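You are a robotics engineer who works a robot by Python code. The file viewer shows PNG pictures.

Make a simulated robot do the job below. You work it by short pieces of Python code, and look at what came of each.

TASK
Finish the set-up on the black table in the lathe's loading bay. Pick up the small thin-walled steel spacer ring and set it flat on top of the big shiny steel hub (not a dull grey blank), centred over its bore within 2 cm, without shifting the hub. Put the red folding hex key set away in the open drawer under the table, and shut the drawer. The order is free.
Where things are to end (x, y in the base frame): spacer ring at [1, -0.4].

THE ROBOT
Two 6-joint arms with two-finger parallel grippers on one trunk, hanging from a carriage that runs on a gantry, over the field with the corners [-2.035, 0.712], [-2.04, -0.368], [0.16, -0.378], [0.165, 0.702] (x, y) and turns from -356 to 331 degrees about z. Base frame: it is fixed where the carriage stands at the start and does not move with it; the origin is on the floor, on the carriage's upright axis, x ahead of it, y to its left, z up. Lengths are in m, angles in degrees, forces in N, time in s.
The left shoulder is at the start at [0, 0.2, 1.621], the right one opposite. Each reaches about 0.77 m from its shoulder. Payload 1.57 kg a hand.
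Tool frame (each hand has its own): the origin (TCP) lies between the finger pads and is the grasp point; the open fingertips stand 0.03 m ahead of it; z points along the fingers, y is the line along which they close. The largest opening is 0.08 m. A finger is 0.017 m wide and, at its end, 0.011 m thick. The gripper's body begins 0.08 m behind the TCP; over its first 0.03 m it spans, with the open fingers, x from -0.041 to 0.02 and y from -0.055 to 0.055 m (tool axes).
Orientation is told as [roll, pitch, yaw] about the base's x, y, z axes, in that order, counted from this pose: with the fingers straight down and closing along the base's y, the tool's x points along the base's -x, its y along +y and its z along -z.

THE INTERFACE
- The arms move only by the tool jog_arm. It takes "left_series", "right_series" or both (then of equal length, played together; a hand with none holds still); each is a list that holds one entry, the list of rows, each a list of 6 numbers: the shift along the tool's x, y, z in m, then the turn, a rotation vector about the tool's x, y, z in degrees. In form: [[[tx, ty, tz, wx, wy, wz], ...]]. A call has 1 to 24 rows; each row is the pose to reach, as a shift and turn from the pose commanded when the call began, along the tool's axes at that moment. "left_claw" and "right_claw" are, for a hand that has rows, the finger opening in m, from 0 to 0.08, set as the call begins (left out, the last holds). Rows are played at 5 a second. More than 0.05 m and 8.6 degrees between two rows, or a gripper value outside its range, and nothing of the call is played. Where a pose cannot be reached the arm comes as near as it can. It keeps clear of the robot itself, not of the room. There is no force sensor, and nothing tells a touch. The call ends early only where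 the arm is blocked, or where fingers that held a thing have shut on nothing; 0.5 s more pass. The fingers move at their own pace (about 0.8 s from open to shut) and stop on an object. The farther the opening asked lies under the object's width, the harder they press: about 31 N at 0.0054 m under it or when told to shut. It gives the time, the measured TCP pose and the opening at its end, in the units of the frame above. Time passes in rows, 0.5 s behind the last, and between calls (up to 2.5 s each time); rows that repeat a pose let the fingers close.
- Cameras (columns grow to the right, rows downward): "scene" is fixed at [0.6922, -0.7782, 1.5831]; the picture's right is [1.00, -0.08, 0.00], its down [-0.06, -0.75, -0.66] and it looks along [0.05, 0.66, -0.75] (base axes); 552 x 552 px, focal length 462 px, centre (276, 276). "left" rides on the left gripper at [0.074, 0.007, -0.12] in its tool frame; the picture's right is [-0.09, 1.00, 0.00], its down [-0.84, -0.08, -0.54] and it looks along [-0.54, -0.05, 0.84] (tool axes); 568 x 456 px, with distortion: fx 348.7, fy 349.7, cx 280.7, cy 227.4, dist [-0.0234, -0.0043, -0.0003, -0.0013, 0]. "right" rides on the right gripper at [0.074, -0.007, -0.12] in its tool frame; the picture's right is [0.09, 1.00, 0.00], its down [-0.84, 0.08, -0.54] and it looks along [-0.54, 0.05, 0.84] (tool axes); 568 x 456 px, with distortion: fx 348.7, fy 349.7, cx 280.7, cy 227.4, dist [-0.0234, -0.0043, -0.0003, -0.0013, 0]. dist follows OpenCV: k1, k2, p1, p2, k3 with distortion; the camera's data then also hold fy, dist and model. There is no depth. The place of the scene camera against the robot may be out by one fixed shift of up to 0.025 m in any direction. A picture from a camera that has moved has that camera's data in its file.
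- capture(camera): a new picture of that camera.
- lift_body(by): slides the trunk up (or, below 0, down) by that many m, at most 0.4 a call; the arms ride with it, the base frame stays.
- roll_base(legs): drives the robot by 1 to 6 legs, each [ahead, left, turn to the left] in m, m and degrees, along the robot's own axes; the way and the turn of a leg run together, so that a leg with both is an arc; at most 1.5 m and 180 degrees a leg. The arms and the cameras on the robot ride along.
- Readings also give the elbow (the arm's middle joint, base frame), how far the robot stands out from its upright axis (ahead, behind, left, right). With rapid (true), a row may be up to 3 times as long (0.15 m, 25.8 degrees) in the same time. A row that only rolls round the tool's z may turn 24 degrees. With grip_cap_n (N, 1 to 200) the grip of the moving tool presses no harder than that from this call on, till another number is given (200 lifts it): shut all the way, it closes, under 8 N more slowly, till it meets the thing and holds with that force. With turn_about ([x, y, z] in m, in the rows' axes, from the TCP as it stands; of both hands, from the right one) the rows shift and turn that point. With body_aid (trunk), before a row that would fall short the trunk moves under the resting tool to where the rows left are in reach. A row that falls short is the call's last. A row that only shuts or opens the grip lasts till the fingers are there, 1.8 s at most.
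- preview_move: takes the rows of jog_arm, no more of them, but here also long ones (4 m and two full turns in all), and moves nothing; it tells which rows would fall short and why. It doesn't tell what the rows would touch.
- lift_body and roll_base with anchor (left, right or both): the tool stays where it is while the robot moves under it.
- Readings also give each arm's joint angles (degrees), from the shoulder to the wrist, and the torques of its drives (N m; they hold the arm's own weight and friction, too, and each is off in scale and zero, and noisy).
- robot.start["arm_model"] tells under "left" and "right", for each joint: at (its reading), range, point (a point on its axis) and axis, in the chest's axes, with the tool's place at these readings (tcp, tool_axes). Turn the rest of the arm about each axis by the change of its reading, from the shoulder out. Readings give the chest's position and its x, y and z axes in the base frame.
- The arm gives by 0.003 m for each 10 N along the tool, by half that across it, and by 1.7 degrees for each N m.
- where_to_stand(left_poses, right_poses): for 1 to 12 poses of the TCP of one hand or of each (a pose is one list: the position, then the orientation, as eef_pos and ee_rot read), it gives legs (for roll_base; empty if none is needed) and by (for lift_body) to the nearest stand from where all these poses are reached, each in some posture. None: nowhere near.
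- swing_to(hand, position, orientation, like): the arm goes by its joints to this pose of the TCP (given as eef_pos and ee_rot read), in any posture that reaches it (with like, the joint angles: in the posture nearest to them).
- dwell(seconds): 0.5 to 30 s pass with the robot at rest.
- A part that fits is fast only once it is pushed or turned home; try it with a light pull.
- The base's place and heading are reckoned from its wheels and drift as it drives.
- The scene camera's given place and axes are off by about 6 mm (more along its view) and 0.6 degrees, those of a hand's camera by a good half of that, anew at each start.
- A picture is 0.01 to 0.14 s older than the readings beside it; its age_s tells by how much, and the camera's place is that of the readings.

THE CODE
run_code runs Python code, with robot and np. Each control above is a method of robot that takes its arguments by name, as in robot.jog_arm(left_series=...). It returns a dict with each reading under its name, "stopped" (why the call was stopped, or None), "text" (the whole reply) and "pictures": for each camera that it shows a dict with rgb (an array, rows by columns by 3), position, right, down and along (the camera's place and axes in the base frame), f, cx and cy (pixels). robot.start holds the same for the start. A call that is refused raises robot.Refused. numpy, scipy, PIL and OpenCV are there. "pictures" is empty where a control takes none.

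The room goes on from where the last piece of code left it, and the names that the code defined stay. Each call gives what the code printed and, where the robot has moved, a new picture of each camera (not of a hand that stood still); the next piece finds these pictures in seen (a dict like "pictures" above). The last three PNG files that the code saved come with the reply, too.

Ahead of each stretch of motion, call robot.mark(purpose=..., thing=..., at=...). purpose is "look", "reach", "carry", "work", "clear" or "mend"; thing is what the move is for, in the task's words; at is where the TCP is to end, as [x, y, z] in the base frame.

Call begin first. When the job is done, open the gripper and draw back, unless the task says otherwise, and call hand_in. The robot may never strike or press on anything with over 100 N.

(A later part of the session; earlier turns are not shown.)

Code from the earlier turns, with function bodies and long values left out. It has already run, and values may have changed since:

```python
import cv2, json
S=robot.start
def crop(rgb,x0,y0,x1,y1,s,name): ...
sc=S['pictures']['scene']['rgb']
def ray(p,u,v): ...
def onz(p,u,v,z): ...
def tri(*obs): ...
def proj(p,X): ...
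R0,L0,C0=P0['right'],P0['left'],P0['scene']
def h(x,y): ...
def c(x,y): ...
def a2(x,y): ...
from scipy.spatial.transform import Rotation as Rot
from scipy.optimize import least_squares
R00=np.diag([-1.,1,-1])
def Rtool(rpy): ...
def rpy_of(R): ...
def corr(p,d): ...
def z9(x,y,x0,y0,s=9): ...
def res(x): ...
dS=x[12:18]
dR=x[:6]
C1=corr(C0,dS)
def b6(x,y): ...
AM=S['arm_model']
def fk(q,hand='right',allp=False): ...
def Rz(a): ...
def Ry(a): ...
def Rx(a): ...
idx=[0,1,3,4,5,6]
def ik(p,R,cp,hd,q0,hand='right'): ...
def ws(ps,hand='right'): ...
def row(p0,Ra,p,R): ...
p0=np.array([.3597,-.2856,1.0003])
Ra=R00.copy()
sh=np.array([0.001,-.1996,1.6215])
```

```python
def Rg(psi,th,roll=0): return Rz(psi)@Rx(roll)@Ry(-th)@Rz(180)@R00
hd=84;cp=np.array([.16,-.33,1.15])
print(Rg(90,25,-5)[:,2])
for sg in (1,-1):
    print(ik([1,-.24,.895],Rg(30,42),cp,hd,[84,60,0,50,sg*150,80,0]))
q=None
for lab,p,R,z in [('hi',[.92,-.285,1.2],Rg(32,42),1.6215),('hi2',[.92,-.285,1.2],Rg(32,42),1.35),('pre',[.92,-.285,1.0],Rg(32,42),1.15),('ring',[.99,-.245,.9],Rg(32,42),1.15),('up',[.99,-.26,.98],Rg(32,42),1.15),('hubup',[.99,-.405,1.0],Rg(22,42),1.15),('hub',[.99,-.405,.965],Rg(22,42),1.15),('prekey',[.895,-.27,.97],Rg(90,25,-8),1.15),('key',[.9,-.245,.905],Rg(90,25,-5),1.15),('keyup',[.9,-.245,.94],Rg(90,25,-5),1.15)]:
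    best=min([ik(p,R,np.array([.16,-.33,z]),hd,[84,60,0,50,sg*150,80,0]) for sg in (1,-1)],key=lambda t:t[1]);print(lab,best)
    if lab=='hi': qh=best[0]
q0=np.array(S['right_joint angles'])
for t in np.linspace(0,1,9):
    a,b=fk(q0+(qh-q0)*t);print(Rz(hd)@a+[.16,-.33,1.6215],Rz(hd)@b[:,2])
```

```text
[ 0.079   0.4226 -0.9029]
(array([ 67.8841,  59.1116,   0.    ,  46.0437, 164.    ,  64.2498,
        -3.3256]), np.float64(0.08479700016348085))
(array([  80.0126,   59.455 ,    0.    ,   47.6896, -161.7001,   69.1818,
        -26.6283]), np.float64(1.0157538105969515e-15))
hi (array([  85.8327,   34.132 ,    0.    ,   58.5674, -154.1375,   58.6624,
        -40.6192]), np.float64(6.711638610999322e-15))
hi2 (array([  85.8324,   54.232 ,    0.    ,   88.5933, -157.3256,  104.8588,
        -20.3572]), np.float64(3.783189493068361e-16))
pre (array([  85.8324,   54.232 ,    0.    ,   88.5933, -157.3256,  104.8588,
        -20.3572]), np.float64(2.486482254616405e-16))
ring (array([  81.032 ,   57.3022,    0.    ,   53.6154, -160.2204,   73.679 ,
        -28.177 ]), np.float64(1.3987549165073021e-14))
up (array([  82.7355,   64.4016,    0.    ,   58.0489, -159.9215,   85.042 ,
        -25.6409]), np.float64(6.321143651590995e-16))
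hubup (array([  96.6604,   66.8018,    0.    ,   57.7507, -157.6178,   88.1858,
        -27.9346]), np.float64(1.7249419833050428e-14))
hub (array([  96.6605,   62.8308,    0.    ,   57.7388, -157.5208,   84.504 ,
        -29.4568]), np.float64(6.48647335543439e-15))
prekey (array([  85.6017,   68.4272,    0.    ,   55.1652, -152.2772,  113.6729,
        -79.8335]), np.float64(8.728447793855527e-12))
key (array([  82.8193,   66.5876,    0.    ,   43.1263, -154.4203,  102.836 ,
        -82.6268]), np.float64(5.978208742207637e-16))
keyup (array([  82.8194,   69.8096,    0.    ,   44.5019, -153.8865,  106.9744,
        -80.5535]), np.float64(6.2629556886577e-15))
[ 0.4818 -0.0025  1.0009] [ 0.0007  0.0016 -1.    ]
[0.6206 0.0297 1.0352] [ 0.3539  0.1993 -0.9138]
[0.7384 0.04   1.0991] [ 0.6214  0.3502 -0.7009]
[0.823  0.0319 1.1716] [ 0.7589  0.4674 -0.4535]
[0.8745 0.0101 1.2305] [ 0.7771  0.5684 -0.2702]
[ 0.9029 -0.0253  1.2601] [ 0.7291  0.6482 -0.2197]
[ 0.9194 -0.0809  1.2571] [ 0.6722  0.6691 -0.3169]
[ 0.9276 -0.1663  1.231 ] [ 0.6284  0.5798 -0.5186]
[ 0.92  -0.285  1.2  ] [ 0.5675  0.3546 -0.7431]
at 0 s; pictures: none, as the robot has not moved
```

```python
def arc(D,th,h0=0):
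    t=np.radians(th);k=1 if abs(t)<1e-6 else (t/2)/np.sin(t/2)
    v=k*Rz(-th/2-h0)@np.r_[D,0];return [float(v[0]),float(v[1]),float(th)]
robot.mark(purpose='reach',thing='spacer ring',at=[0.99,-0.245,0.9])
leg=arc([.16,-.33],84);print(leg)
r=robot.roll_base(legs=[leg]);print(r['text'])
```

```text
[-0.1116431952703824, -0.38594621878708435, 84.0]
time: 4.0
left_eef_pos: [0.1669, -0.0093, 1.0003]
left_ee_rot: [0.1, 0.0, 81.6]
left_width: 0.0798
left_joint angles: [-25.2, 33.5, 0.0, 21.5, -0.1, -55.0, 25.2]
left_joint torques: [0.37, 12.76, -0.16, 2.65, -0.02, -0.1, 0.02]
left_elbow: [0.0727, -0.1547, 1.3875]
right_eef_pos: [0.4953, -0.0333, 1.0006]
right_ee_rot: [0.0, 0.0, 81.6]
right_width: 0.0799
right_joint angles: [13.5, 33.6, 0.0, 21.4, 0.0, -55.0, -13.5]
right_joint torques: [0.04, 8.65, 0.72, 2.49, 0.07, 0.15, 0.08]
right_elbow: [0.429, -0.1925, 1.3899]
trunk travel left (down, up): [-0.621, 0.015]
robot x, y, heading: [0.1623, -0.3445, 81.7]
stands out: [0.404, 0.094, 0.284, 0.341]
chest position: [0.1601, -0.3465, 1.6205]
chest axes: [[0.1448, 0.9895, 0.0], [-0.9895, 0.1448, 0.0001], [0.0001, 0.0, 1.0]]
cut short: leg 1
at 4 s; pictures: scene, right, left
```

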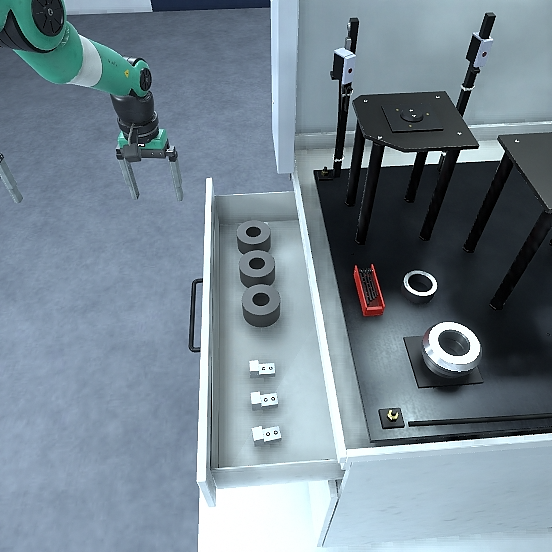

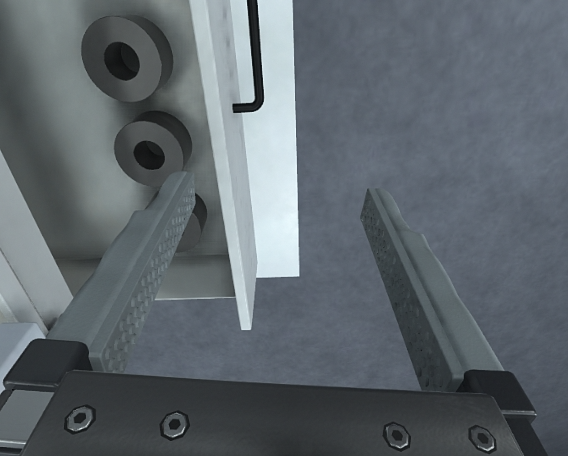

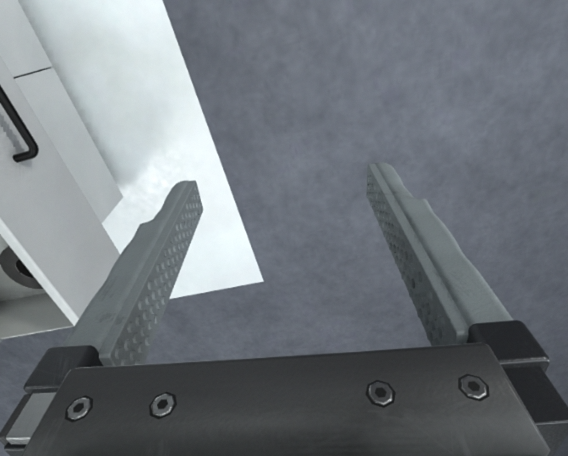

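```python
P1=dict(seen);r1=r
print(proj(corr(P1['right'],dR),[[0.6948,-0.0576,0.6437],[0.6912,0.067,0.6437],[.5603,.3231,.7428],[.5593,.0018,.6627]]))
hd=81.67;cp=np.array([.1605,-.346,1.6215])
q0=np.array(r['right_joint angles'])
pA=np.array([.92,-.29,1.2]);RA=Rg(34,42)
qh,e=ik(pA,RA,cp,hd,qh);print(qh,e)
a,b=fk(q0);ps=Rz(hd)@a+cp;Rs=Rz(hd)@b;print(ps,rpy_of(Rs))
def mk(N=24):
    T=np.linspace(0,1,201)
    j6=q0[5]+(qh[5]-q0[5])*T
    w=1-0.9*np.exp(-(j6/12)**2);W=np.cumsum(w);W=(W-W[0])/(W[-1]-W[0])
    j5=qh[4]*W
    # j5 and j7 are coaxial at j6=0: keep the net roll even
    j7=q0[6]+(qh[6]+qh[4]-q0[6])*T-j5
    q=q0.copy();out=[]
    for t,a5,a6,a7 in zip(T,j5,j6,j7):
        s=1-(1-t)**1.8
        def wr(q): return fk(q,allp=True)[2][5]
        p=ps+(pA-ps)*np.array([s,t,s])
        q[4:]=a5,a6,a7
        def f(x):
            qq=q.copy();qq[[0,1,3]]=x;return Rz(hd)@fk(qq)[0]+cp-p
        so=least_squares(f,q[[0,1,3]]+[0,0,1],bounds=([-107,-66,15],[107,124,147]));q[[0,1,3]]=so.x
        out.append((p,Rz(hd)@fk(q)[1],q.copy(),np.linalg.norm(so.fun)))
    d=[0]+[max(np.linalg.norm(o2[0]-o1[0])/.05,np.degrees(Rot.from_matrix(o1[1].T@o2[1]).magnitude())/8.6) for o1,o2 in zip(out,out[1:])]
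    return out,np.cumsum(d)
out,cd=mk();print(cd[-1])
for o in out[::10]: print(o[0],o[1][:,2],o[2].round(0),round(o[3],4))
```

```text
[[118.2998  59.886 ]
 [145.8815 154.452 ]
 [248.475  328.0071]
 [229.9333 106.5833]]
[  81.5698   34.9909    0.       56.9837 -153.9019   58.0402  -41.0629] 3.338149657889863e-13
[ 0.4951 -0.0325  1.0006] [-0.0057  0.     81.6757]
21.816048924558302
[ 0.4951 -0.0325  1.0006] [ 0.0001 -0.     -1.    ] [ 14.  34.   0.  21.  -0. -55. -14.] 0.0
[ 0.5326 -0.0453  1.0182] [ 0.1303 -0.0075 -0.9914] [ 15.  37.   0.  15.  -9. -49. -13.] 0.0177
[ 0.5685 -0.0582  1.035 ] [ 0.2614  0.0319 -0.9647] [ 18.  36.   0.  15. -19. -44. -13.] 0.0375
[ 0.6029 -0.0711  1.0512] [ 0.3745  0.0734 -0.9243] [ 22.  35.   0.  15. -28. -38. -13.] 0.0533
[ 0.6357 -0.084   1.0665] [ 0.4689  0.1158 -0.8756] [ 26.  34.   0.  15. -37. -32. -13.] 0.0654
[ 0.6668 -0.0969  1.0812] [ 0.5454  0.1582 -0.8231] [ 31.  34.   0.  15. -46. -27. -13.] 0.0741
[ 0.6964 -0.1097  1.0951] [ 0.6043  0.2002 -0.7712] [ 36.  34.   0.  15. -55. -21. -13.] 0.0799
[ 0.7243 -0.1226  1.1082] [ 0.8065  0.3945 -0.4404] [ 40.   1.   0.  69. -64. -15. -13.] 0.0
[ 0.7506 -0.1355  1.1205] [ 0.8283  0.4015 -0.3908] [ 46.   2.   0.  68. -70. -10. -16.] 0.0
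[ 0.7751 -0.1484  1.132 ] [ 0.8399  0.4123 -0.3531] [ 51.   4.   0.  67. -73.  -4. -22.] 0.0
[ 0.798  -0.1612  1.1427] [ 0.8455  0.4265 -0.3212] [ 56.   6.   0.  65. -74.   2. -30.] 0.0
[ 0.8191 -0.1741  1.1526] [ 0.8461  0.4444 -0.2942] [ 61.   8.   0.  63. -76.   7. -37.] 0.0
[ 0.8383 -0.187   1.1617] [ 0.8393  0.4668 -0.2785] [ 66.  11.   0.  61. -82.  13. -41.] 0.0
[ 0.8558 -0.1999  1.1699] [ 0.8237  0.4926 -0.2809] [ 70.  14.   0.  59. -89.  18. -42.] 0.0
[ 0.8713 -0.2127  1.1772] [ 0.8     0.5177 -0.3033] [ 74.  17.   0.  58. -98.  24. -42.] 0.0
[ 0.885  -0.2256  1.1836] [ 0.7698  0.5369 -0.3451] [  77.   20.    0.   57. -108.   30.  -42.] 0.0
[ 0.8966 -0.2385  1.189 ] [ 0.7346  0.5448 -0.4044] [  80.   23.    0.   57. -117.   35.  -42.] 0.0
[ 0.906  -0.2514  1.1934] [ 0.6954  0.5361 -0.4785] [  81.   26.    0.   57. -126.   41.  -42.] 0.0
[ 0.9133 -0.2642  1.1968] [ 0.653   0.5064 -0.5632] [  82.   29.    0.   57. -135.   47.  -41.] 0.0
[ 0.9181 -0.2771  1.1991] [ 0.6069  0.4527 -0.6532] [  82.   32.    0.   57. -145.   52.  -41.] 0.0
[ 0.92 -0.29  1.2 ] [ 0.5547  0.3742 -0.7431] [  82.   35.    0.   57. -154.   58.  -41.] 0.0
at 4 s; pictures: none, as the robot has not moved
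```

```python
def mk():
    T=np.linspace(0,1,201)
    j6=q0[5]+(qh[5]-q0[5])*T
    w=1-0.95*np.exp(-(j6/13)**2);W=np.cumsum(w);W=(W-W[0])/(W[-1]-W[0])
    j5=qh[4]*W
    j7=q0[6]+(qh[6]+qh[4]-q0[6])*T-j5
    wr=lambda q: fk(q,allp=True)[2][5]
    w0,w1=wr(q0),wr(qh)
    q=q0.copy();out=[]
    for t,a5,a6,a7 in zip(T,j5,j6,j7):
        s=1-(1-t)**1.3
        w=w0+(w1-w0)*np.array([s,t,s]);q[4:]=a5,a6,a7
        def f(x):
            qq=q.copy();qq[[0,1,3]]=x;return wr(qq)-w
        so=least_squares(f,q[[0,1,3]]+[0,0,1],bounds=([-107,-66,15],[107,124,147]),gtol=1e-13);q[[0,1,3]]=so.x
        a,b=fk(q);out.append((Rz(hd)@a+cp,Rz(hd)@b,q.copy(),np.linalg.norm(so.fun)))
    d=[0]+[max(np.linalg.norm(o2[0]-o1[0])/.05,np.degrees(Rot.from_matrix(o1[1].T@o2[1]).magnitude())/8.6) for o1,o2 in zip(out,out[1:])]
    return out,np.cumsum(d)
out,cd=mk();print(cd[-1])
sel=[out[min(200,int(np.argmin(abs(cd-v))))] for v in np.linspace(0,cd[-1],25)[1:]]
for o in sel: print(o[0],o[1][:,2],o[2].round(0),round(o[3],4))
rows=[row(ps,Rs,o[0],o[1]) for o in sel]
print(robot.preview_move(right_series=[rows])['text'])
```

```text
26.040338842300983
[ 0.5258 -0.0131  1.0074] [ 0.1108  0.124  -0.9861] [ 15.  28.   0.  34.  -4. -53. -13.] 0.0
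[ 0.5584 -0.0043  1.0197] [ 0.2239  0.2107 -0.9516] [ 17.  24.   0.  42.  -9. -50. -13.] 0.0
[ 0.6003 -0.0006  1.0413] [ 0.3652  0.2924 -0.8838] [ 19.  20.   0.  50. -15. -46. -13.] 0.0
[ 0.6386 -0.003   1.0665] [ 0.4904  0.3471 -0.7994] [ 22.  17.   0.  57. -22. -42. -12.] 0.0
[ 0.6731 -0.0094  1.0943] [ 0.599   0.3829 -0.7033] [ 25.  15.   0.  62. -29. -38. -12.] 0.0
[ 0.7079 -0.0203  1.1279] [ 0.7017  0.407  -0.5847] [ 28.  13.   0.  67. -36. -34. -12.] 0.0
[ 0.7374 -0.0338  1.1622] [ 0.7812  0.4188 -0.463 ] [ 31.  11.   0.  71. -44. -29. -11.] 0.0
[ 0.7645 -0.0504  1.1997] [ 0.8434  0.4241 -0.33  ] [ 35.  10.   0.  75. -52. -24. -11.] 0.0
[ 0.7858 -0.0673  1.2341] [ 0.8793  0.4275 -0.21  ] [ 39.   9.   0.  78. -60. -19. -11.] 0.0
[ 0.8024 -0.0832  1.2637] [ 0.8942  0.4338 -0.1109] [ 43.   8.   0.  81. -67. -14. -13.] 0.0
[ 0.8172 -0.0993  1.2903] [ 0.8946  0.446  -0.0283] [ 47.   8.   0.  83. -72.  -8. -17.] 0.0
[ 0.8301 -0.114   1.3121] [0.886  0.4623 0.0342] [ 52.   9.   0.  84. -74.  -2. -24.] 0.0
[ 0.8407 -0.1265  1.3298] [0.8739 0.479  0.083 ] [ 56.   9.   0.  85. -74.   3. -32.] 0.0
[ 0.8506 -0.1379  1.3455] [0.8579 0.4988 0.1232] [ 59.  10.   0.  85. -76.   8. -38.] 0.0
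[ 0.8608 -0.1484  1.3573] [0.8368 0.5282 0.144 ] [ 63.  12.   0.  84. -81.  13. -42.] 0.0
[ 0.8702 -0.1561  1.3603] [0.818  0.5603 0.1301] [ 66.  14.   0.  84. -88.  18. -44.] 0.0
[ 0.8814 -0.1644  1.3546] [0.8004 0.5947 0.0755] [ 69.  16.   0.  82. -97.  24. -44.] 0.0
[ 0.8921 -0.1733  1.342 ] [ 0.7872  0.6167 -0.0054] [  72.   18.    0.   80. -105.   29.  -43.] 0.0
[ 0.9029 -0.185   1.3237] [ 0.7738  0.6236 -0.1108] [  74.   20.    0.   78. -114.   34.  -43.] 0.0
[ 0.9128 -0.2004  1.3007] [ 0.756   0.611  -0.2349] [  76.   23.    0.   75. -122.   39.  -43.] 0.0
[ 0.9206 -0.2201  1.2746] [ 0.7282  0.576  -0.3715] [  78.   26.    0.   71. -131.   44.  -42.] 0.0
[ 0.9246 -0.241   1.2499] [ 0.6901  0.5254 -0.4976] [  79.   29.    0.   67. -139.   49.  -42.] 0.0
[ 0.9249 -0.2648  1.2249] [ 0.6346  0.4573 -0.623 ] [  81.   32.    0.   63. -146.   54.  -41.] 0.0
[ 0.92 -0.29  1.2 ] [ 0.5547  0.3742 -0.7431] [  82.   35.    0.   57. -154.   58.  -41.] 0.0
every row is in reach
at 4 s; pictures: scene
```

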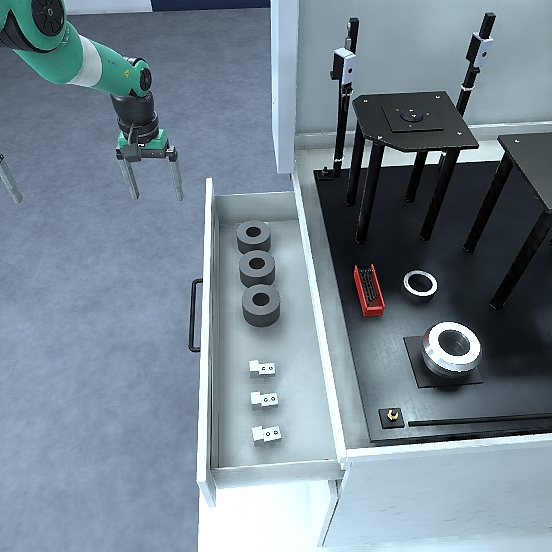

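```python
def mk():
    T=np.linspace(0,1,401)
    j6=q0[5]+(qh[5]-q0[5])*T
    w=1-0.95*np.exp(-(j6/13)**2);W=np.cumsum(w);W=(W-W[0])/(W[-1]-W[0])
    j5=qh[4]*W
    j7=q0[6]+(qh[6]+qh[4]-q0[6])*T-j5
    out=[]
    for t,a5,a6,a7 in zip(T,j5,j6,j7):
        q=q0+(qh-q0)*t;q[4:]=a5,a6,a7
        q[0]=q0[0]+(qh[0]-q0[0])*(1-(1-t)**1.7);q[1]-=19*4*t*(1-t);q[3]+=10*4*t*(1-t)
        a,b=fk(q);out.append((Rz(hd)@a+cp,Rz(hd)@b,q.copy(),0))
    d=[0]+[max(np.linalg.norm(o2[0]-o1[0])/.05,np.degrees(Rot.from_matrix(o1[1].T@o2[1]).magnitude())/8.6) for o1,o2 in zip(out,out[1:])]
    return out,np.cumsum(d)
out,cd=mk();print(cd[-1])
sel=[out[int(np.argmin(abs(cd-v)))] for v in np.linspace(0,cd[-1],25)[1:]]
for o in sel: print(o[0],o[1][:,2],o[2].round(0),o[0]+o[1]@[.09,0,-.12])
rows=[row(ps,Rs,o[0],o[1]) for o in sel]
print(robot.preview_move(right_series=[rows])['text'])
```

```text
21.00529587063531
[ 0.5366 -0.0451  0.9943] [ 0.1055  0.0249 -0.9941] [ 17.  31.   0.  24.  -6. -51. -13.] [ 0.5107 -0.137   1.11  ]
[ 0.5784 -0.0596  0.9916] [ 0.2154  0.0476 -0.9754] [ 21.  29.   0.  26. -13. -47. -13.] [ 0.54   -0.1542  1.1015]
[ 0.6194 -0.0757  0.9929] [ 0.3267  0.0687 -0.9426] [ 25.  27.   0.  29. -20. -43. -13.] [ 0.5697 -0.1728  1.0959]
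[ 0.6588 -0.0927  0.9985] [ 0.4357  0.0892 -0.8957] [ 29.  24.   0.  32. -28. -39. -12.] [ 0.5993 -0.1923  1.0936]
[ 0.6957 -0.11    1.0082] [ 0.5385  0.1109 -0.8353] [ 34.  22.   0.  34. -36. -34. -12.] [ 0.6285 -0.2123  1.095 ]
[ 0.7291 -0.1267  1.0217] [ 0.6307  0.1355 -0.7641] [ 38.  20.   0.  37. -44. -29. -11.] [ 0.6567 -0.2319  1.1003]
[ 0.7584 -0.1421  1.0382] [ 0.708   0.1654 -0.6865] [ 43.  19.   0.  39. -53. -23. -11.] [ 0.6836 -0.2507  1.1096]
[ 0.7819 -0.1549  1.0551] [ 0.7639  0.2    -0.6135] [ 47.  17.   0.  42. -62. -18. -11.] [ 0.7076 -0.2669  1.1218]
[ 0.8001 -0.1653  1.071 ] [ 0.7992  0.2388 -0.5516] [ 51.  16.   0.  44. -68. -13. -13.] [ 0.7291 -0.2804  1.1358]
[ 0.8145 -0.1739  1.0856] [ 0.8186  0.2799 -0.5015] [ 55.  16.   0.  46. -73.  -7. -18.] [ 0.7484 -0.2914  1.1513]
[ 0.8273 -0.1811  1.1006] [ 0.83    0.3221 -0.4553] [ 58.  15.   0.  48. -74.  -2. -25.] [ 0.7663 -0.2999  1.1688]
[ 0.8392 -0.1869  1.1171] [ 0.8382  0.3625 -0.4075] [ 62.  15.   0.  50. -75.   3. -32.] [ 0.782 -0.306  1.188]
[ 0.8499 -0.1914  1.134 ] [ 0.8419  0.4012 -0.3608] [ 65.  16.   0.  51. -76.   8. -38.] [ 0.7957 -0.31    1.2081]
[ 0.8588 -0.1948  1.1494] [ 0.8379  0.4391 -0.3242] [ 67.  16.   0.  52. -80.  13. -42.] [ 0.8073 -0.312   1.2275]
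[ 0.8665 -0.1975  1.1631] [ 0.8233  0.4805 -0.3022] [ 70.  17.   0.  53. -86.  17. -43.] [ 0.8185 -0.3122  1.2471]
[ 0.8724 -0.2001  1.1727] [ 0.8009  0.5175 -0.3013] [ 72.  18.   0.  54. -93.  22. -44.] [ 0.8283 -0.3107  1.2638]
[ 0.8774 -0.2034  1.1791] [ 0.7726  0.5486 -0.3196] [  74.   19.    0.   55. -101.   26.  -44.] [ 0.8378 -0.3083  1.2788]
[ 0.8825 -0.2086  1.1832] [ 0.7386  0.5714 -0.3577] [  76.   21.    0.   56. -109.   31.  -43.] [ 0.8477 -0.3052  1.2926]
[ 0.8875 -0.2158  1.1852] [ 0.7051  0.5798 -0.4083] [  77.   23.    0.   56. -116.   36.  -43.] [ 0.8571 -0.3022  1.304 ]
[ 0.8928 -0.2256  1.1862] [ 0.6714  0.5729 -0.4701] [  79.   25.    0.   57. -124.   40.  -43.] [ 0.8668 -0.2996  1.314 ]
[ 0.8988 -0.2384  1.1871] [ 0.6388  0.5489 -0.5391] [  80.   27.    0.   57. -131.   45.  -42.] [ 0.8768 -0.2979  1.323 ]
[ 0.9054 -0.2539  1.1891] [ 0.6081  0.5066 -0.6112] [  81.   29.    0.   57. -139.   49.  -42.] [ 0.8873 -0.2971  1.3316]
[ 0.9122 -0.2708  1.1928] [ 0.5812  0.4504 -0.6777] [  81.   32.    0.   57. -146.   54.  -41.] [ 0.8976 -0.2972  1.3398]
[ 0.92 -0.29  1.2 ] [ 0.5547  0.3742 -0.7431] [  82.   35.    0.   57. -154.   58.  -41.] [ 0.9089 -0.2975  1.3494]
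every row is in reach
at 4 s; pictures: scene
```

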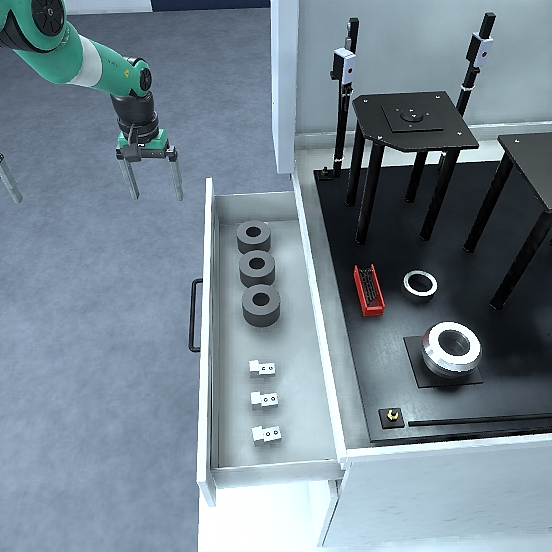

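```python
robot.mark(purpose='reach',thing='spacer ring',at=[0.99,-0.245,0.9])
r=robot.jog_arm(right_series=[rows],right_claw=0.08);print(r['text'])
```

```text
time: 9.4
left_eef_pos: [0.1671, -0.0093, 1.0003]
left_ee_rot: [0.0, 0.0, 81.6]
left_width: 0.0798
left_joint angles: [-25.2, 33.6, 0.0, 21.4, -0.1, -55.0, 25.2]
left_joint torques: [0.44, 12.58, 0.0, 2.67, -0.06, -0.1, 0.0]
left_elbow: [0.0727, -0.1547, 1.3875]
right_eef_pos: [0.9194, -0.293, 1.1987]
right_ee_rot: [0.0, 41.9, -145.9]
right_width: 0.0799
right_joint angles: [81.9, 35.2, 0.0, 56.5, -153.6, 58.0, -41.7]
right_joint torques: [-0.15, 11.01, 0.86, 3.82, 0.39, -0.34, 0.14]
right_elbow: [0.5609, -0.3778, 1.3914]
right joints allow a turn about the tool's z of: [210.0, -130.0]
trunk travel left (down, up): [-0.621, 0.015]
robot x, y, heading: [0.1625, -0.3445, 81.7]
stands out: [0.382, 0.094, 0.284, 0.797]
chest position: [0.1603, -0.3465, 1.6205]
chest axes: [[0.1445, 0.9895, 0.0], [-0.9895, 0.1445, 0.0], [0.0, 0.0, 1.0]]
at 9 s; pictures: scene, right
```

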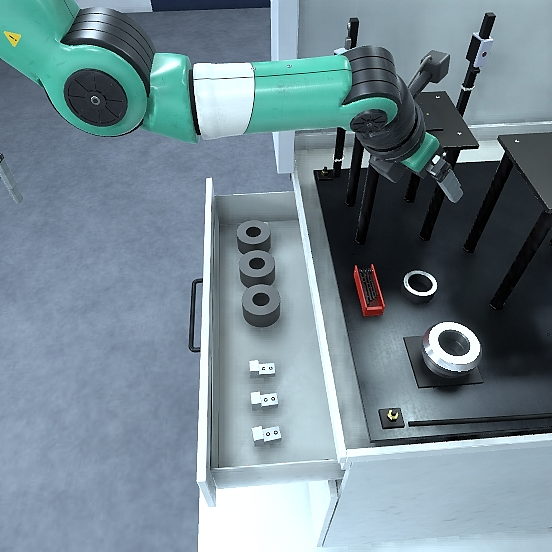

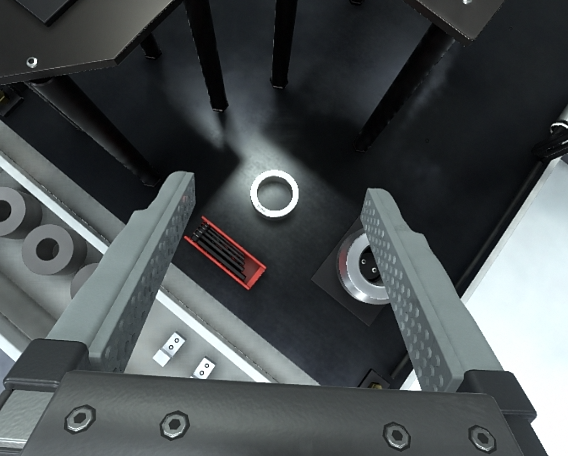

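```python
P2=dict(seen);r2=r
crop(P2['right']['rgb'],140,150,420,390,5,'a.png')
crop(P2['right']['rgb'],0,0,568,456,2,'b.png')
```

```text
at 9 s; pictures: a.png, b.png
```

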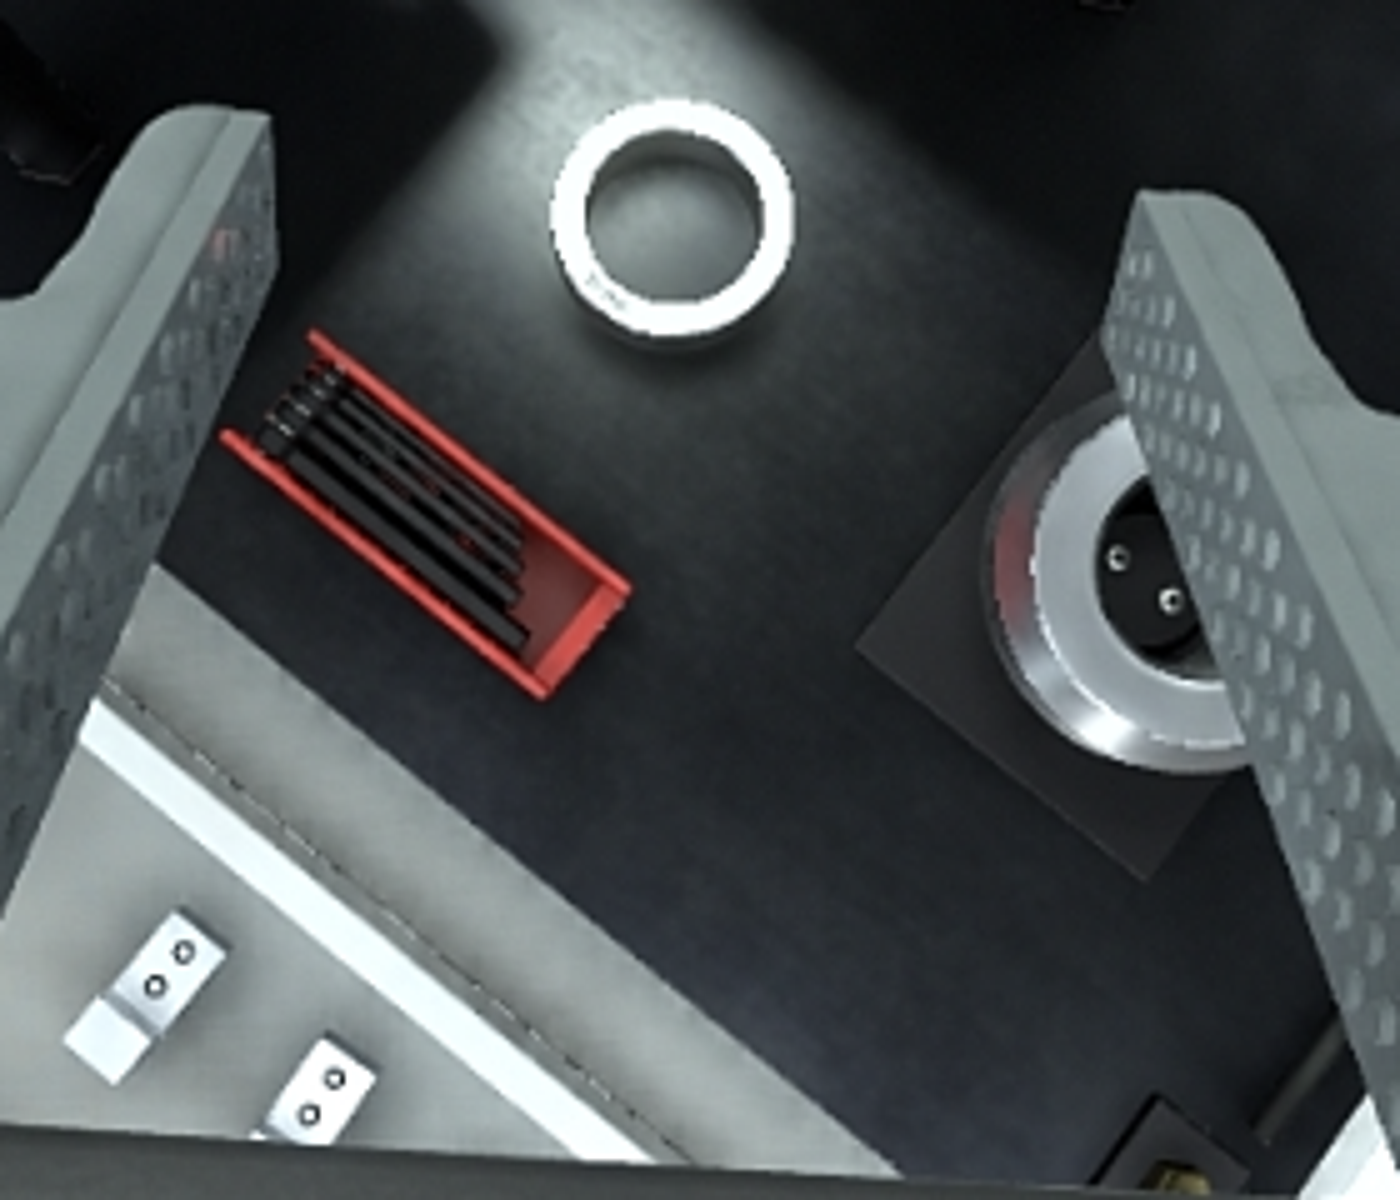

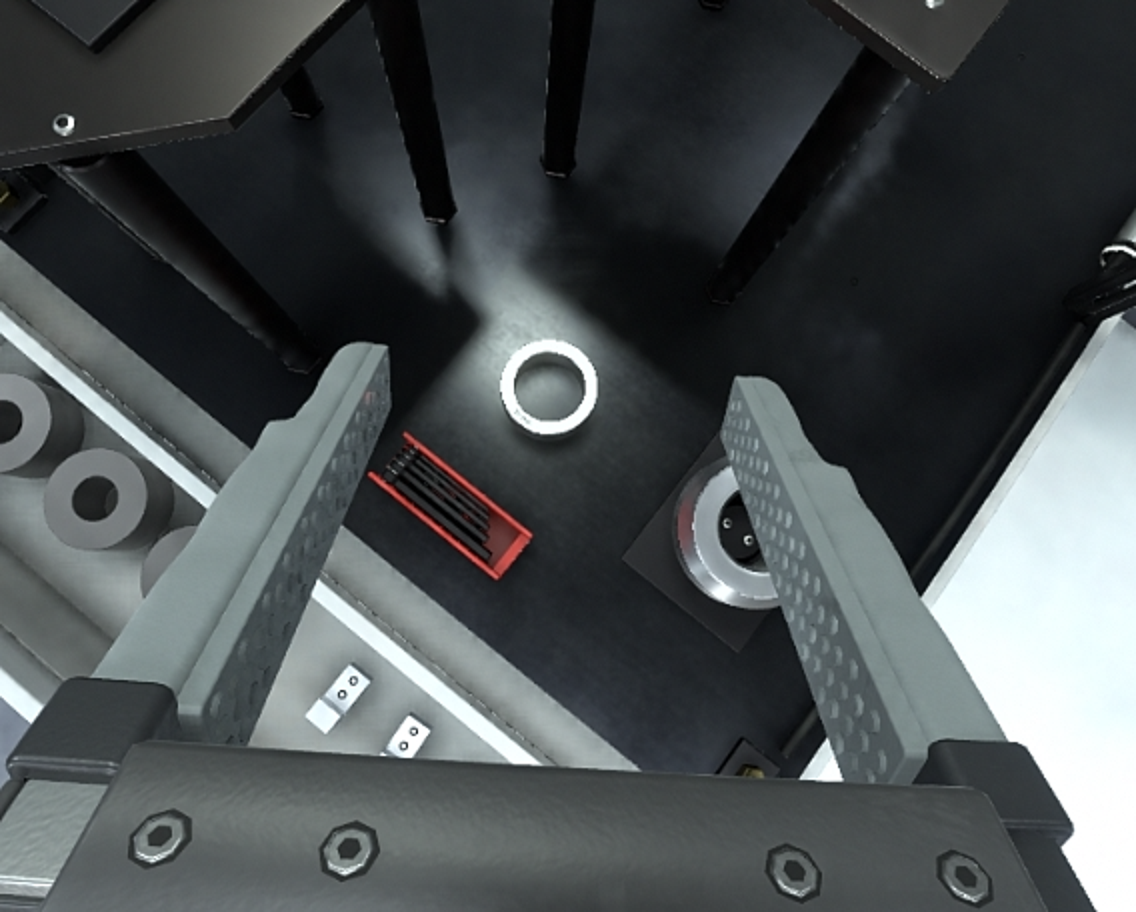

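```python
def e5(x,y): return z9(x,y,140,150,5)
O2={'ring':(e5(673,217),b6(543,257)),'keyc':(e5(632,588),b6(330,398)),'keyd':(e5(543,699),b6(208,408)),'plNL':(e5(857,648),b6(442,585)),'plNR':(e5(1145,881),b6(531,882)),'jaw3':(e5(184,951),c(303,625)),'jaw2':(e5(335,1078),c(309,717)),'blank2':(a2(95,498),c(261,309)),'bolt':(a2(64,124),a2(760,275))}
for cam in (P2['right'],corr(P2['right'],dR)):
    for n,(u,v) in O2.items(): print(n,*tri((cam,*u),(C1,*v)))
print({a:b for a,b in P2['right'].items() if a!='rgb'})
a,b=fk(r['right_joint angles']);print(Rz(hd)@a+cp,rpy_of(Rz(hd)@b))
```

```text
ring [ 0.995  -0.2468  0.9066] [0.0010438527712093694, 0.0010438527712096865]
keyc [ 0.9148 -0.2969  0.9077] [0.0007450105816691393, 0.0007450105816691535]
keyd [ 0.8792 -0.296   0.9047] [0.0005986010051834462, 0.0005986010051838363]
plNL [ 0.9397 -0.3519  0.8854] [0.0006963281044803524, 0.0006963281044803865]
plNR [ 0.9394 -0.4476  0.8833] [0.0012812900587770423, 0.0012812900587772051]
jaw3 [ 0.7067 -0.2436  0.6157] [0.0007301555955317804, 0.0007301555955317243]
jaw2 [ 0.7056 -0.3211  0.6154] [0.000694664843906237, 0.0006946648439063196]
blank2 [0.6922 0.0566 0.6544] [0.0014187589486301235, 0.0014187589486302026]
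bolt [ 0.9123 -0.1054  1.1347] [0.0007932813584995146, 0.000793281358499693]
ring [ 0.9955 -0.2481  0.908 ] [0.00013446785120368134, 0.00013446785120354158]
keyc [ 0.9158 -0.298   0.9085] [0.0006865952823284805, 0.0006865952823282665]
keyd [ 0.8803 -0.2972  0.9054] [0.0021177018324985263, 0.002117701832498676]
plNL [ 0.9408 -0.3528  0.8862] [0.0007767324220658509, 0.0007767324220661751]
plNR [ 0.9408 -0.4482  0.8838] [0.0003236382917714372, 0.0003236382917714373]
jaw3 [ 0.7085 -0.2459  0.6172] [0.0015665164778522645, 0.0015665164778521895]
jaw2 [ 0.7076 -0.3231  0.6167] [0.0016614716814904612, 0.001661471681490675]
blank2 [0.6937 0.0526 0.6566] [0.0035988762826972736, 0.003598876282697343]
bolt [ 0.9125 -0.1076  1.1352] [0.0019237252901816403, 0.0019237252901815997]
{'position': array([ 0.8951, -0.3014,  1.3383]), 'right': array([ 0.616 , -0.7854,  0.0603]), 'down': array([-0.7718, -0.617 , -0.1541]), 'along': array([ 0.1582,  0.0484, -0.9862]), 'f': 348.7, 'cx': 280.7, 'cy': 227.4, 'fy': 349.7, 'dist': array([-0.0234, -0.0043, -0.0003, -0.0013,  0.    ]), 'model': 'radial', 'age_s': 0.038}
[ 0.9205 -0.2924  1.1995] [   0.0566   41.972  -145.8268]
at 9 s; pictures: none, as the robot has not moved
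```

```python
robot.mark(purpose='reach',thing='spacer ring',at=[0.99,-0.25,0.91])
r=robot.lift_body(by=-0.26,anchor='right');print(r['text'])
if r['stopped'] is None and abs(r['right_eef_pos'][2]-1.2)<.015 and r['chest position'][2]<1.38:
    r=robot.lift_body(by=-0.19);print(r['text'])
```

```text
time: 13.7
left_eef_pos: [0.1667, -0.0108, 0.7403]
left_ee_rot: [0.1, 0.0, 81.6]
left_width: 0.0798
left_joint angles: [-25.3, 33.5, 0.0, 21.6, -0.1, -55.2, 25.2]
left_joint torques: [0.47, 12.04, -0.12, 3.21, -0.04, -0.17, -0.01]
left_elbow: [0.071, -0.1533, 1.1285]
right_eef_pos: [0.9192, -0.2929, 1.1989]
right_ee_rot: [-0.1, 41.9, -146.0]
right_width: 0.0799
right_joint angles: [81.9, 53.1, 0.0, 87.5, -157.3, 103.0, -21.5]
right_joint torques: [-0.09, 12.51, 0.67, 2.86, 0.36, -0.46, 0.11]
right_elbow: [0.6188, -0.3777, 1.2053]
trunk travel left (down, up): [-0.361, 0.275]
robot x, y, heading: [0.1625, -0.3445, 81.7]
stands out: [0.383, 0.094, 0.284, 0.797]
chest position: [0.1601, -0.3462, 1.3611]
chest axes: [[0.1445, 0.9895, 0.0], [-0.9895, 0.1445, 0.0], [0.0, 0.0, 1.0]]
time: 16.5
left_eef_pos: [0.1659, -0.0102, 0.5506]
left_ee_rot: [0.1, 0.0, 81.6]
left_width: 0.0798
left_joint angles: [-25.3, 33.3, 0.0, 22.1, -0.1, -55.4, 25.3]
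left_joint torques: [0.6, 11.98, -0.12, 3.12, -0.06, -0.14, -0.03]
left_elbow: [0.0688, -0.1557, 0.9395]
right_eef_pos: [0.9196, -0.2925, 1.0086]
right_ee_rot: [0.0, 41.9, -146.0]
right_width: 0.0799
right_joint angles: [81.8, 53.1, 0.0, 87.5, -157.3, 103.0, -21.5]
right_joint torques: [-0.19, 11.56, 0.83, 2.93, 0.28, -0.67, 0.06]
right_elbow: [0.6207, -0.3771, 1.0171]
trunk travel left (down, up): [-0.171, 0.465]
robot x, y, heading: [0.1625, -0.3445, 81.7]
stands out: [0.382, 0.094, 0.284, 0.797]
chest position: [0.1599, -0.3462, 1.1701]
chest axes: [[0.1445, 0.9895, 0.0], [-0.9895, 0.1445, 0.0], [0.0, 0.0, 1.0]]
at 17 s; pictures: scene, right, left
```

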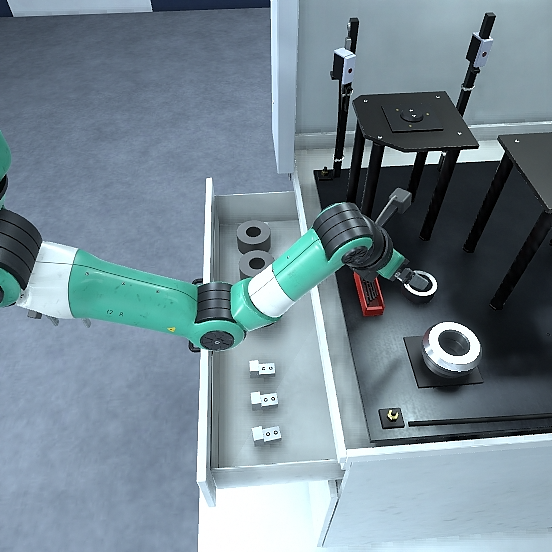

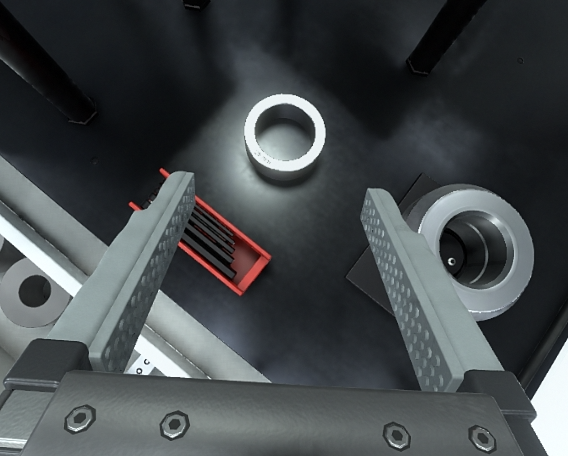

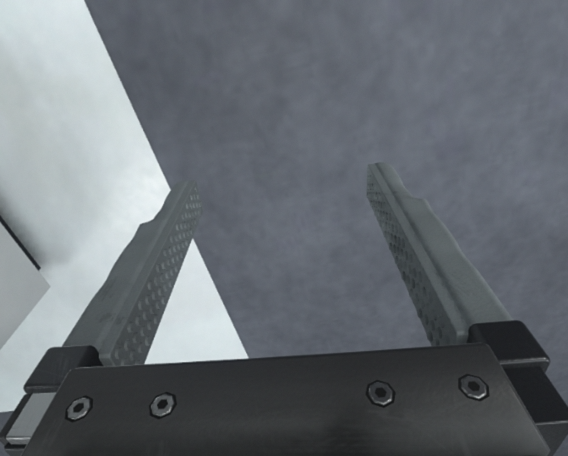

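```python
P3=dict(seen);r3=r
crop(P3['right']['rgb'],225,80,345,200,8,'a.png')
crop(P3['right']['rgb'],330,160,550,340,6,'b.png')
crop(P3['right']['rgb'],110,150,290,310,6,'c.png')
```

```text
at 17 s; pictures: a.png, b.png, c.png
```

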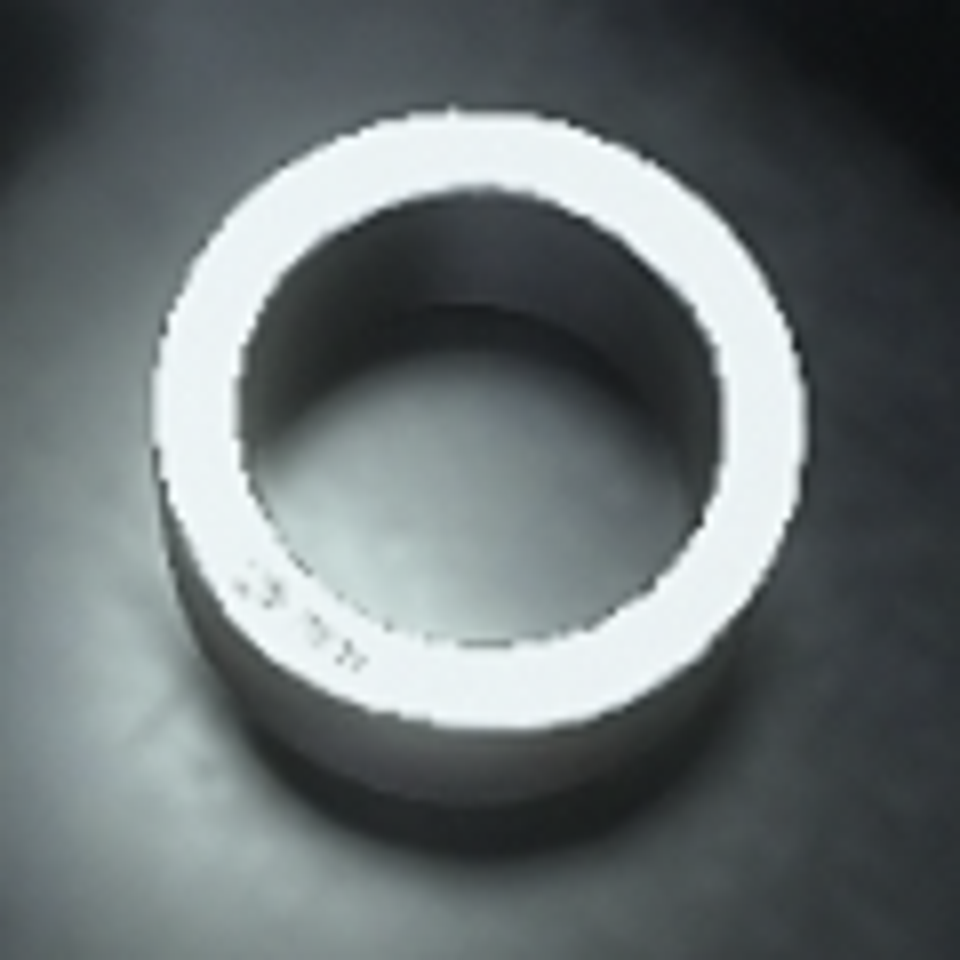

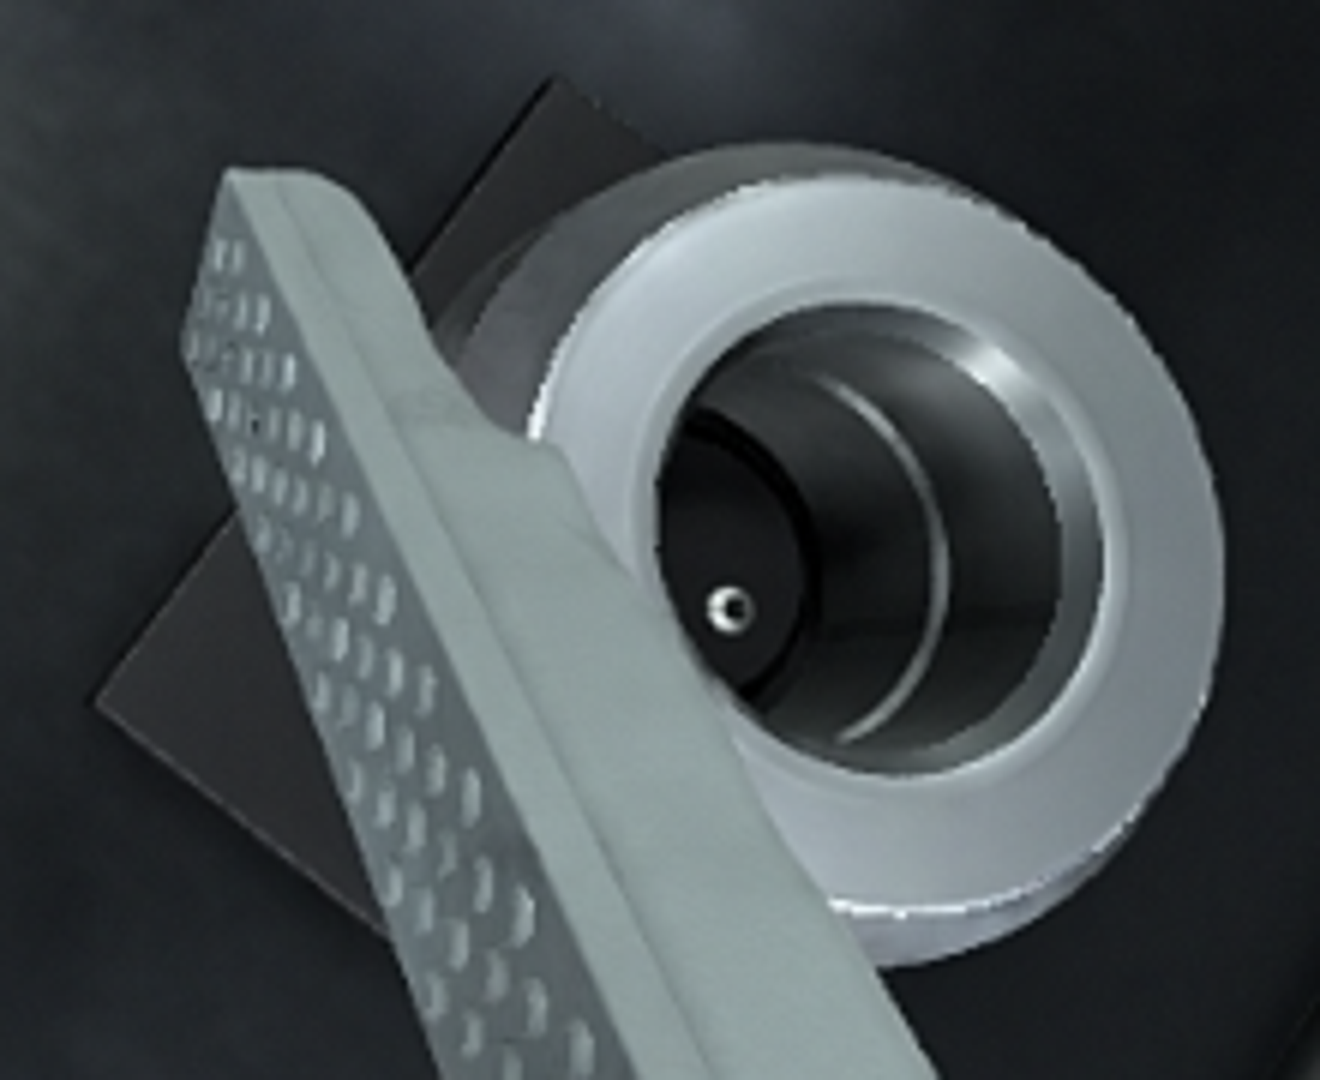

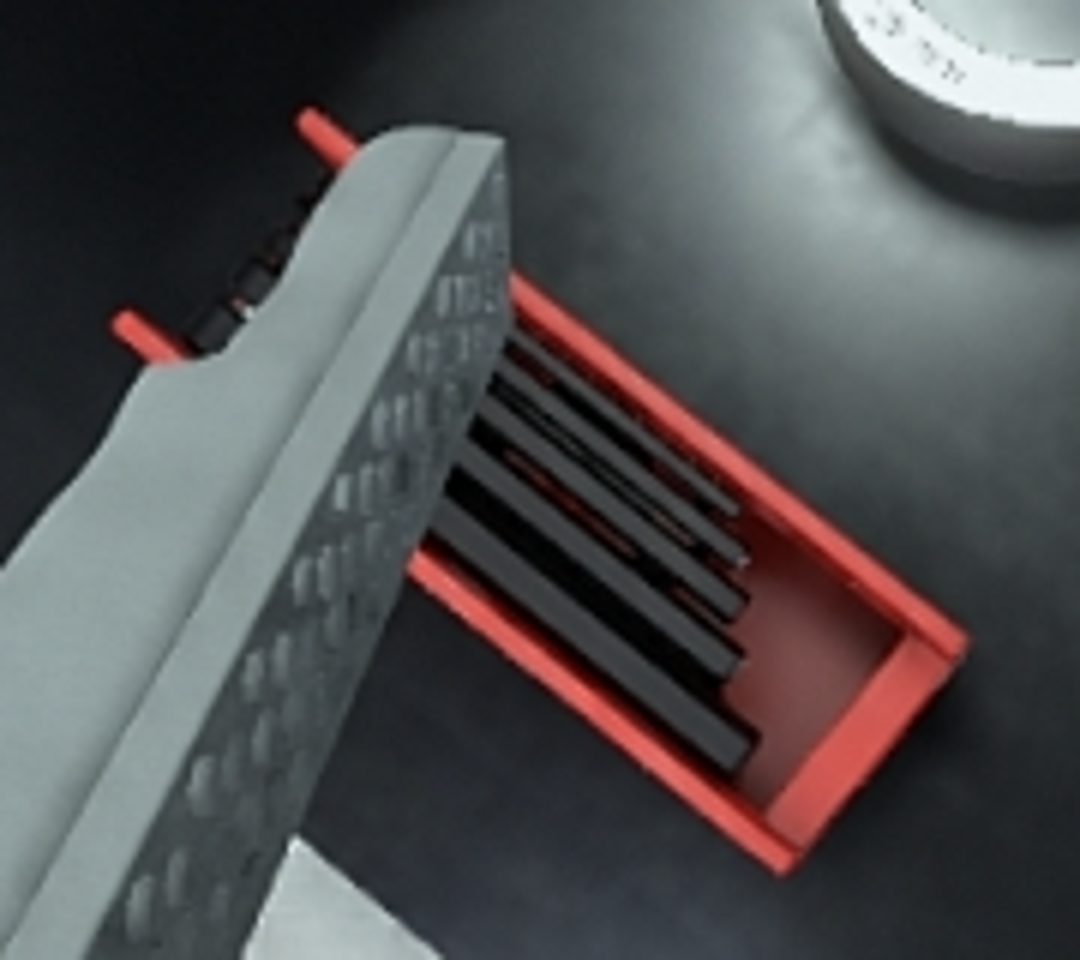

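```python
from scipy.ndimage import map_coordinates
def edge(rgb,cen,r0,r1,sign,angs=range(0,360,15)):
    g=cv2.GaussianBlur(rgb.astype(np.float32).mean(2),(0,0),.6);o=[]
    for a in np.radians(list(angs)):
        rr=np.arange(r0,r1,.1);u=cen[0]+rr*np.cos(a);v=cen[1]+rr*np.sin(a)
        d=np.gradient(map_coordinates(g,[v,u],order=3))*sign;i=np.argmax(d);o.append((u[i],v[i]))
    return o
f8=lambda x,y:z9(x,y,225,80,8);g6=lambda x,y:z9(x,y,330,160,6);k6=lambda x,y:z9(x,y,110,150,6)
CI={'ro':{'2':edge(P2['right']['rgb'],e5(673,217),21,28,-1),'3':edge(P3['right']['rgb'],f8(480,420),35,45,-1),'s':edge(sc,b6(543,257),10,21,-1)},
'ri':{'2':edge(P2['right']['rgb'],e5(673,217),14,21,1),'3':edge(P3['right']['rgb'],f8(480,420),25,35,1),'s':edge(sc,b6(543,257),6,15,1)},
'ho':{'2':[e5(*p) for p in [(1100,430),(1050,495),(1033,570),(1050,650),(1110,718),(1180,745),(1235,745)]],'3':[g6(*p) for p in [(535,420),(600,280),(740,190),(880,176),(1030,228),(1130,320),(1210,470),(1224,600),(1170,780),(1060,880),(900,913)]],'s':edge(sc,b6(748,617),18,30,-1,range(180,400,15))},
'hi':{'2':[e5(*p) for p in [(1135,488),(1105,525),(1095,575),(1110,628),(1150,668),(1205,682)]],'3':[g6(*p) for p in [(655,500),(690,390),(770,322),(860,303),(980,335),(1070,430),(1106,560),(1070,690),(990,757),(900,776),(800,752)]],'s':edge(sc,b6(745,617),9,20,1)}}
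PT={'keyc':{'2':e5(633,589),'3':k6(971,640),'s':b6(331,398)},'keyd':{'2':e5(543,700),'3':k6(785,876),'s':b6(207,408)},
'keya':{'2':e5(221,433),'3':k6(115,316)},'keyb':{'2':e5(310,332),'3':k6(302,112)},
'plNL':{'2':e5(857,648),'3':g6(95,702),'s':b6(442,585)},'plNR':{'2':e5(1145,881),'s':b6(531,880)},
'jaw3':{'2':e5(184,951),'3':(147.3,362.3),'s':c(303,625)},'jaw2':{'2':e5(335,1078),'s':c(309,717)},'blank2':{'2':a2(95,498),'s':c(261,309)},'bolt':{'2':a2(64,124),'s':a2(760,275)}}
def camsof(x): return {'2':corr(P2['right'],x[:6]),'3':corr(P3['right'],x[:6]),'s':corr(C0,x[6:12])}
cc=camsof(np.r_[dR,dS]);pn=list(PT)
X0=[tri(*[(cc[k],*uv) for k,uv in PT[n].items()])[0] for n in pn]
def res2(x):
    cc=camsof(x);r=[];ring=x[12:15];hub=x[15:18];rad=dict(zip(CI,x[18:22]))
    for n in CI:
        ce=ring if n[0]=='r' else hub
        for k,pts in CI[n].items():
            s=np.linalg.norm(cc[k]['position']-ce)/cc[k]['f']
            bias=x[22+'23s'.index(k)]*(1 if n[1]=='o' else -1) if (n[0]=='r' or k=='s') else 0
            r+=[((np.linalg.norm(onz(cc[k],*uv,ce[2])-ce)-rad[n])/s-bias)/.8 for uv in pts]
    for n,X in zip(pn,x[25:].reshape(-1,3)):
        for k,uv in PT[n].items(): r+=list((proj(cc[k],X)[0]-uv)/.7)
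    r+=list(x[:3]/.003)+list(np.degrees(x[3:6])/.35)+list((x[6:9]-dS[:3])/.008)+list(np.degrees(x[9:12]-dS[3:]*.5)/.6)+list(x[22:25]/.5)
    return np.array(r)
so=least_squares(res2,np.r_[dR,dS,.995,-.247,.907,.995,-.405,.945,.03,.022,.04,.025,0,0,0,np.ravel(X0)]);x=so.x
print(so.cost,x[:3],np.degrees(x[3:6]),x[6:9],np.degrees(x[9:12]));print('ring',x[12:15],'hub',x[15:18],x[18:25])
for n,X in zip(pn,x[25:].reshape(-1,3)): print(n,X)
cc=camsof(x);x2=x.copy()
for z in (.874,.878,.882,.886): print(z,np.linalg.norm((onz(cc['3'],*f8(465,305),z)-x[12:15])[:2]),np.linalg.norm((onz(cc['3'],*f8(465,806),z)-x[12:15])[:2]),np.linalg.norm((onz(cc['s'],*b6(530,380),z)-x[12:15])[:2]),onz(cc['s'],*b6(203,459),z))
# fingertip corners in the tool frame, as the corrected camera sees them
Rt=Rtool(r3['right_ee_rot']);pt=np.array(r3['right_eef_pos'])
for cam in (P3['right'],cc['3']):
  for uv in (k6(503,138),k6(511,315),g6(228,170),g6(182,345)):
    o,d=ray(cam,*uv);o=Rt.T@(o-pt);d=Rt.T@d;print(o+d*(.03-o[2])/d[2])
```

```text
18.368303748986197 [-0.0001 -0.001  -0.    ] [ 0.2468  0.026  -0.1169] [-0.0159  0.0101 -0.0093] [-0.6763  0.1339  0.2311]
ring [ 0.9994 -0.243   0.895 ] hub [ 1.0034 -0.4002  0.9275] [0.0317 0.0237 0.0413 0.0264 0.0931 0.0519 0.2303]
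keyc [ 0.917 -0.295  0.898]
keyd [ 0.8813 -0.2947  0.8951]
keya [ 0.8832 -0.1896  0.897 ]
keyb [ 0.9165 -0.1906  0.8985]
plNL [ 0.9427 -0.3506  0.8745]
plNR [ 0.9419 -0.4483  0.8747]
jaw3 [ 0.7066 -0.2418  0.6045]
jaw2 [ 0.7055 -0.3195  0.6024]
blank2 [0.6923 0.0635 0.6428]
bolt [ 0.9147 -0.0962  1.1261]
0.874 0.02190456011351804 0.032919059406371305 0.034041790189509695 [ 0.8804 -0.298   0.874 ]
0.878 0.019892500769313537 0.034140463746614946 0.03729831480569397 [ 0.8792 -0.3008  0.878 ]
0.882 0.017885395680198757 0.035363764195498235 0.04057914543849942 [ 0.8781 -0.3036  0.882 ]
0.886 0.015885122886119304 0.036588770571349 0.04387883032658581 [ 0.8769 -0.3063  0.886 ]
[ 0.0047 -0.0415  0.03  ]
[-0.011  -0.0415  0.03  ]
[0.0045 0.0417 0.03  ]
[-0.0119  0.0415  0.03  ]
[ 0.0065 -0.0415  0.03  ]
[-0.0091 -0.0414  0.03  ]
[0.0066 0.0413 0.03  ]
[-0.0098  0.0411  0.03  ]
at 17 s; pictures: none, as the robot has not moved
```

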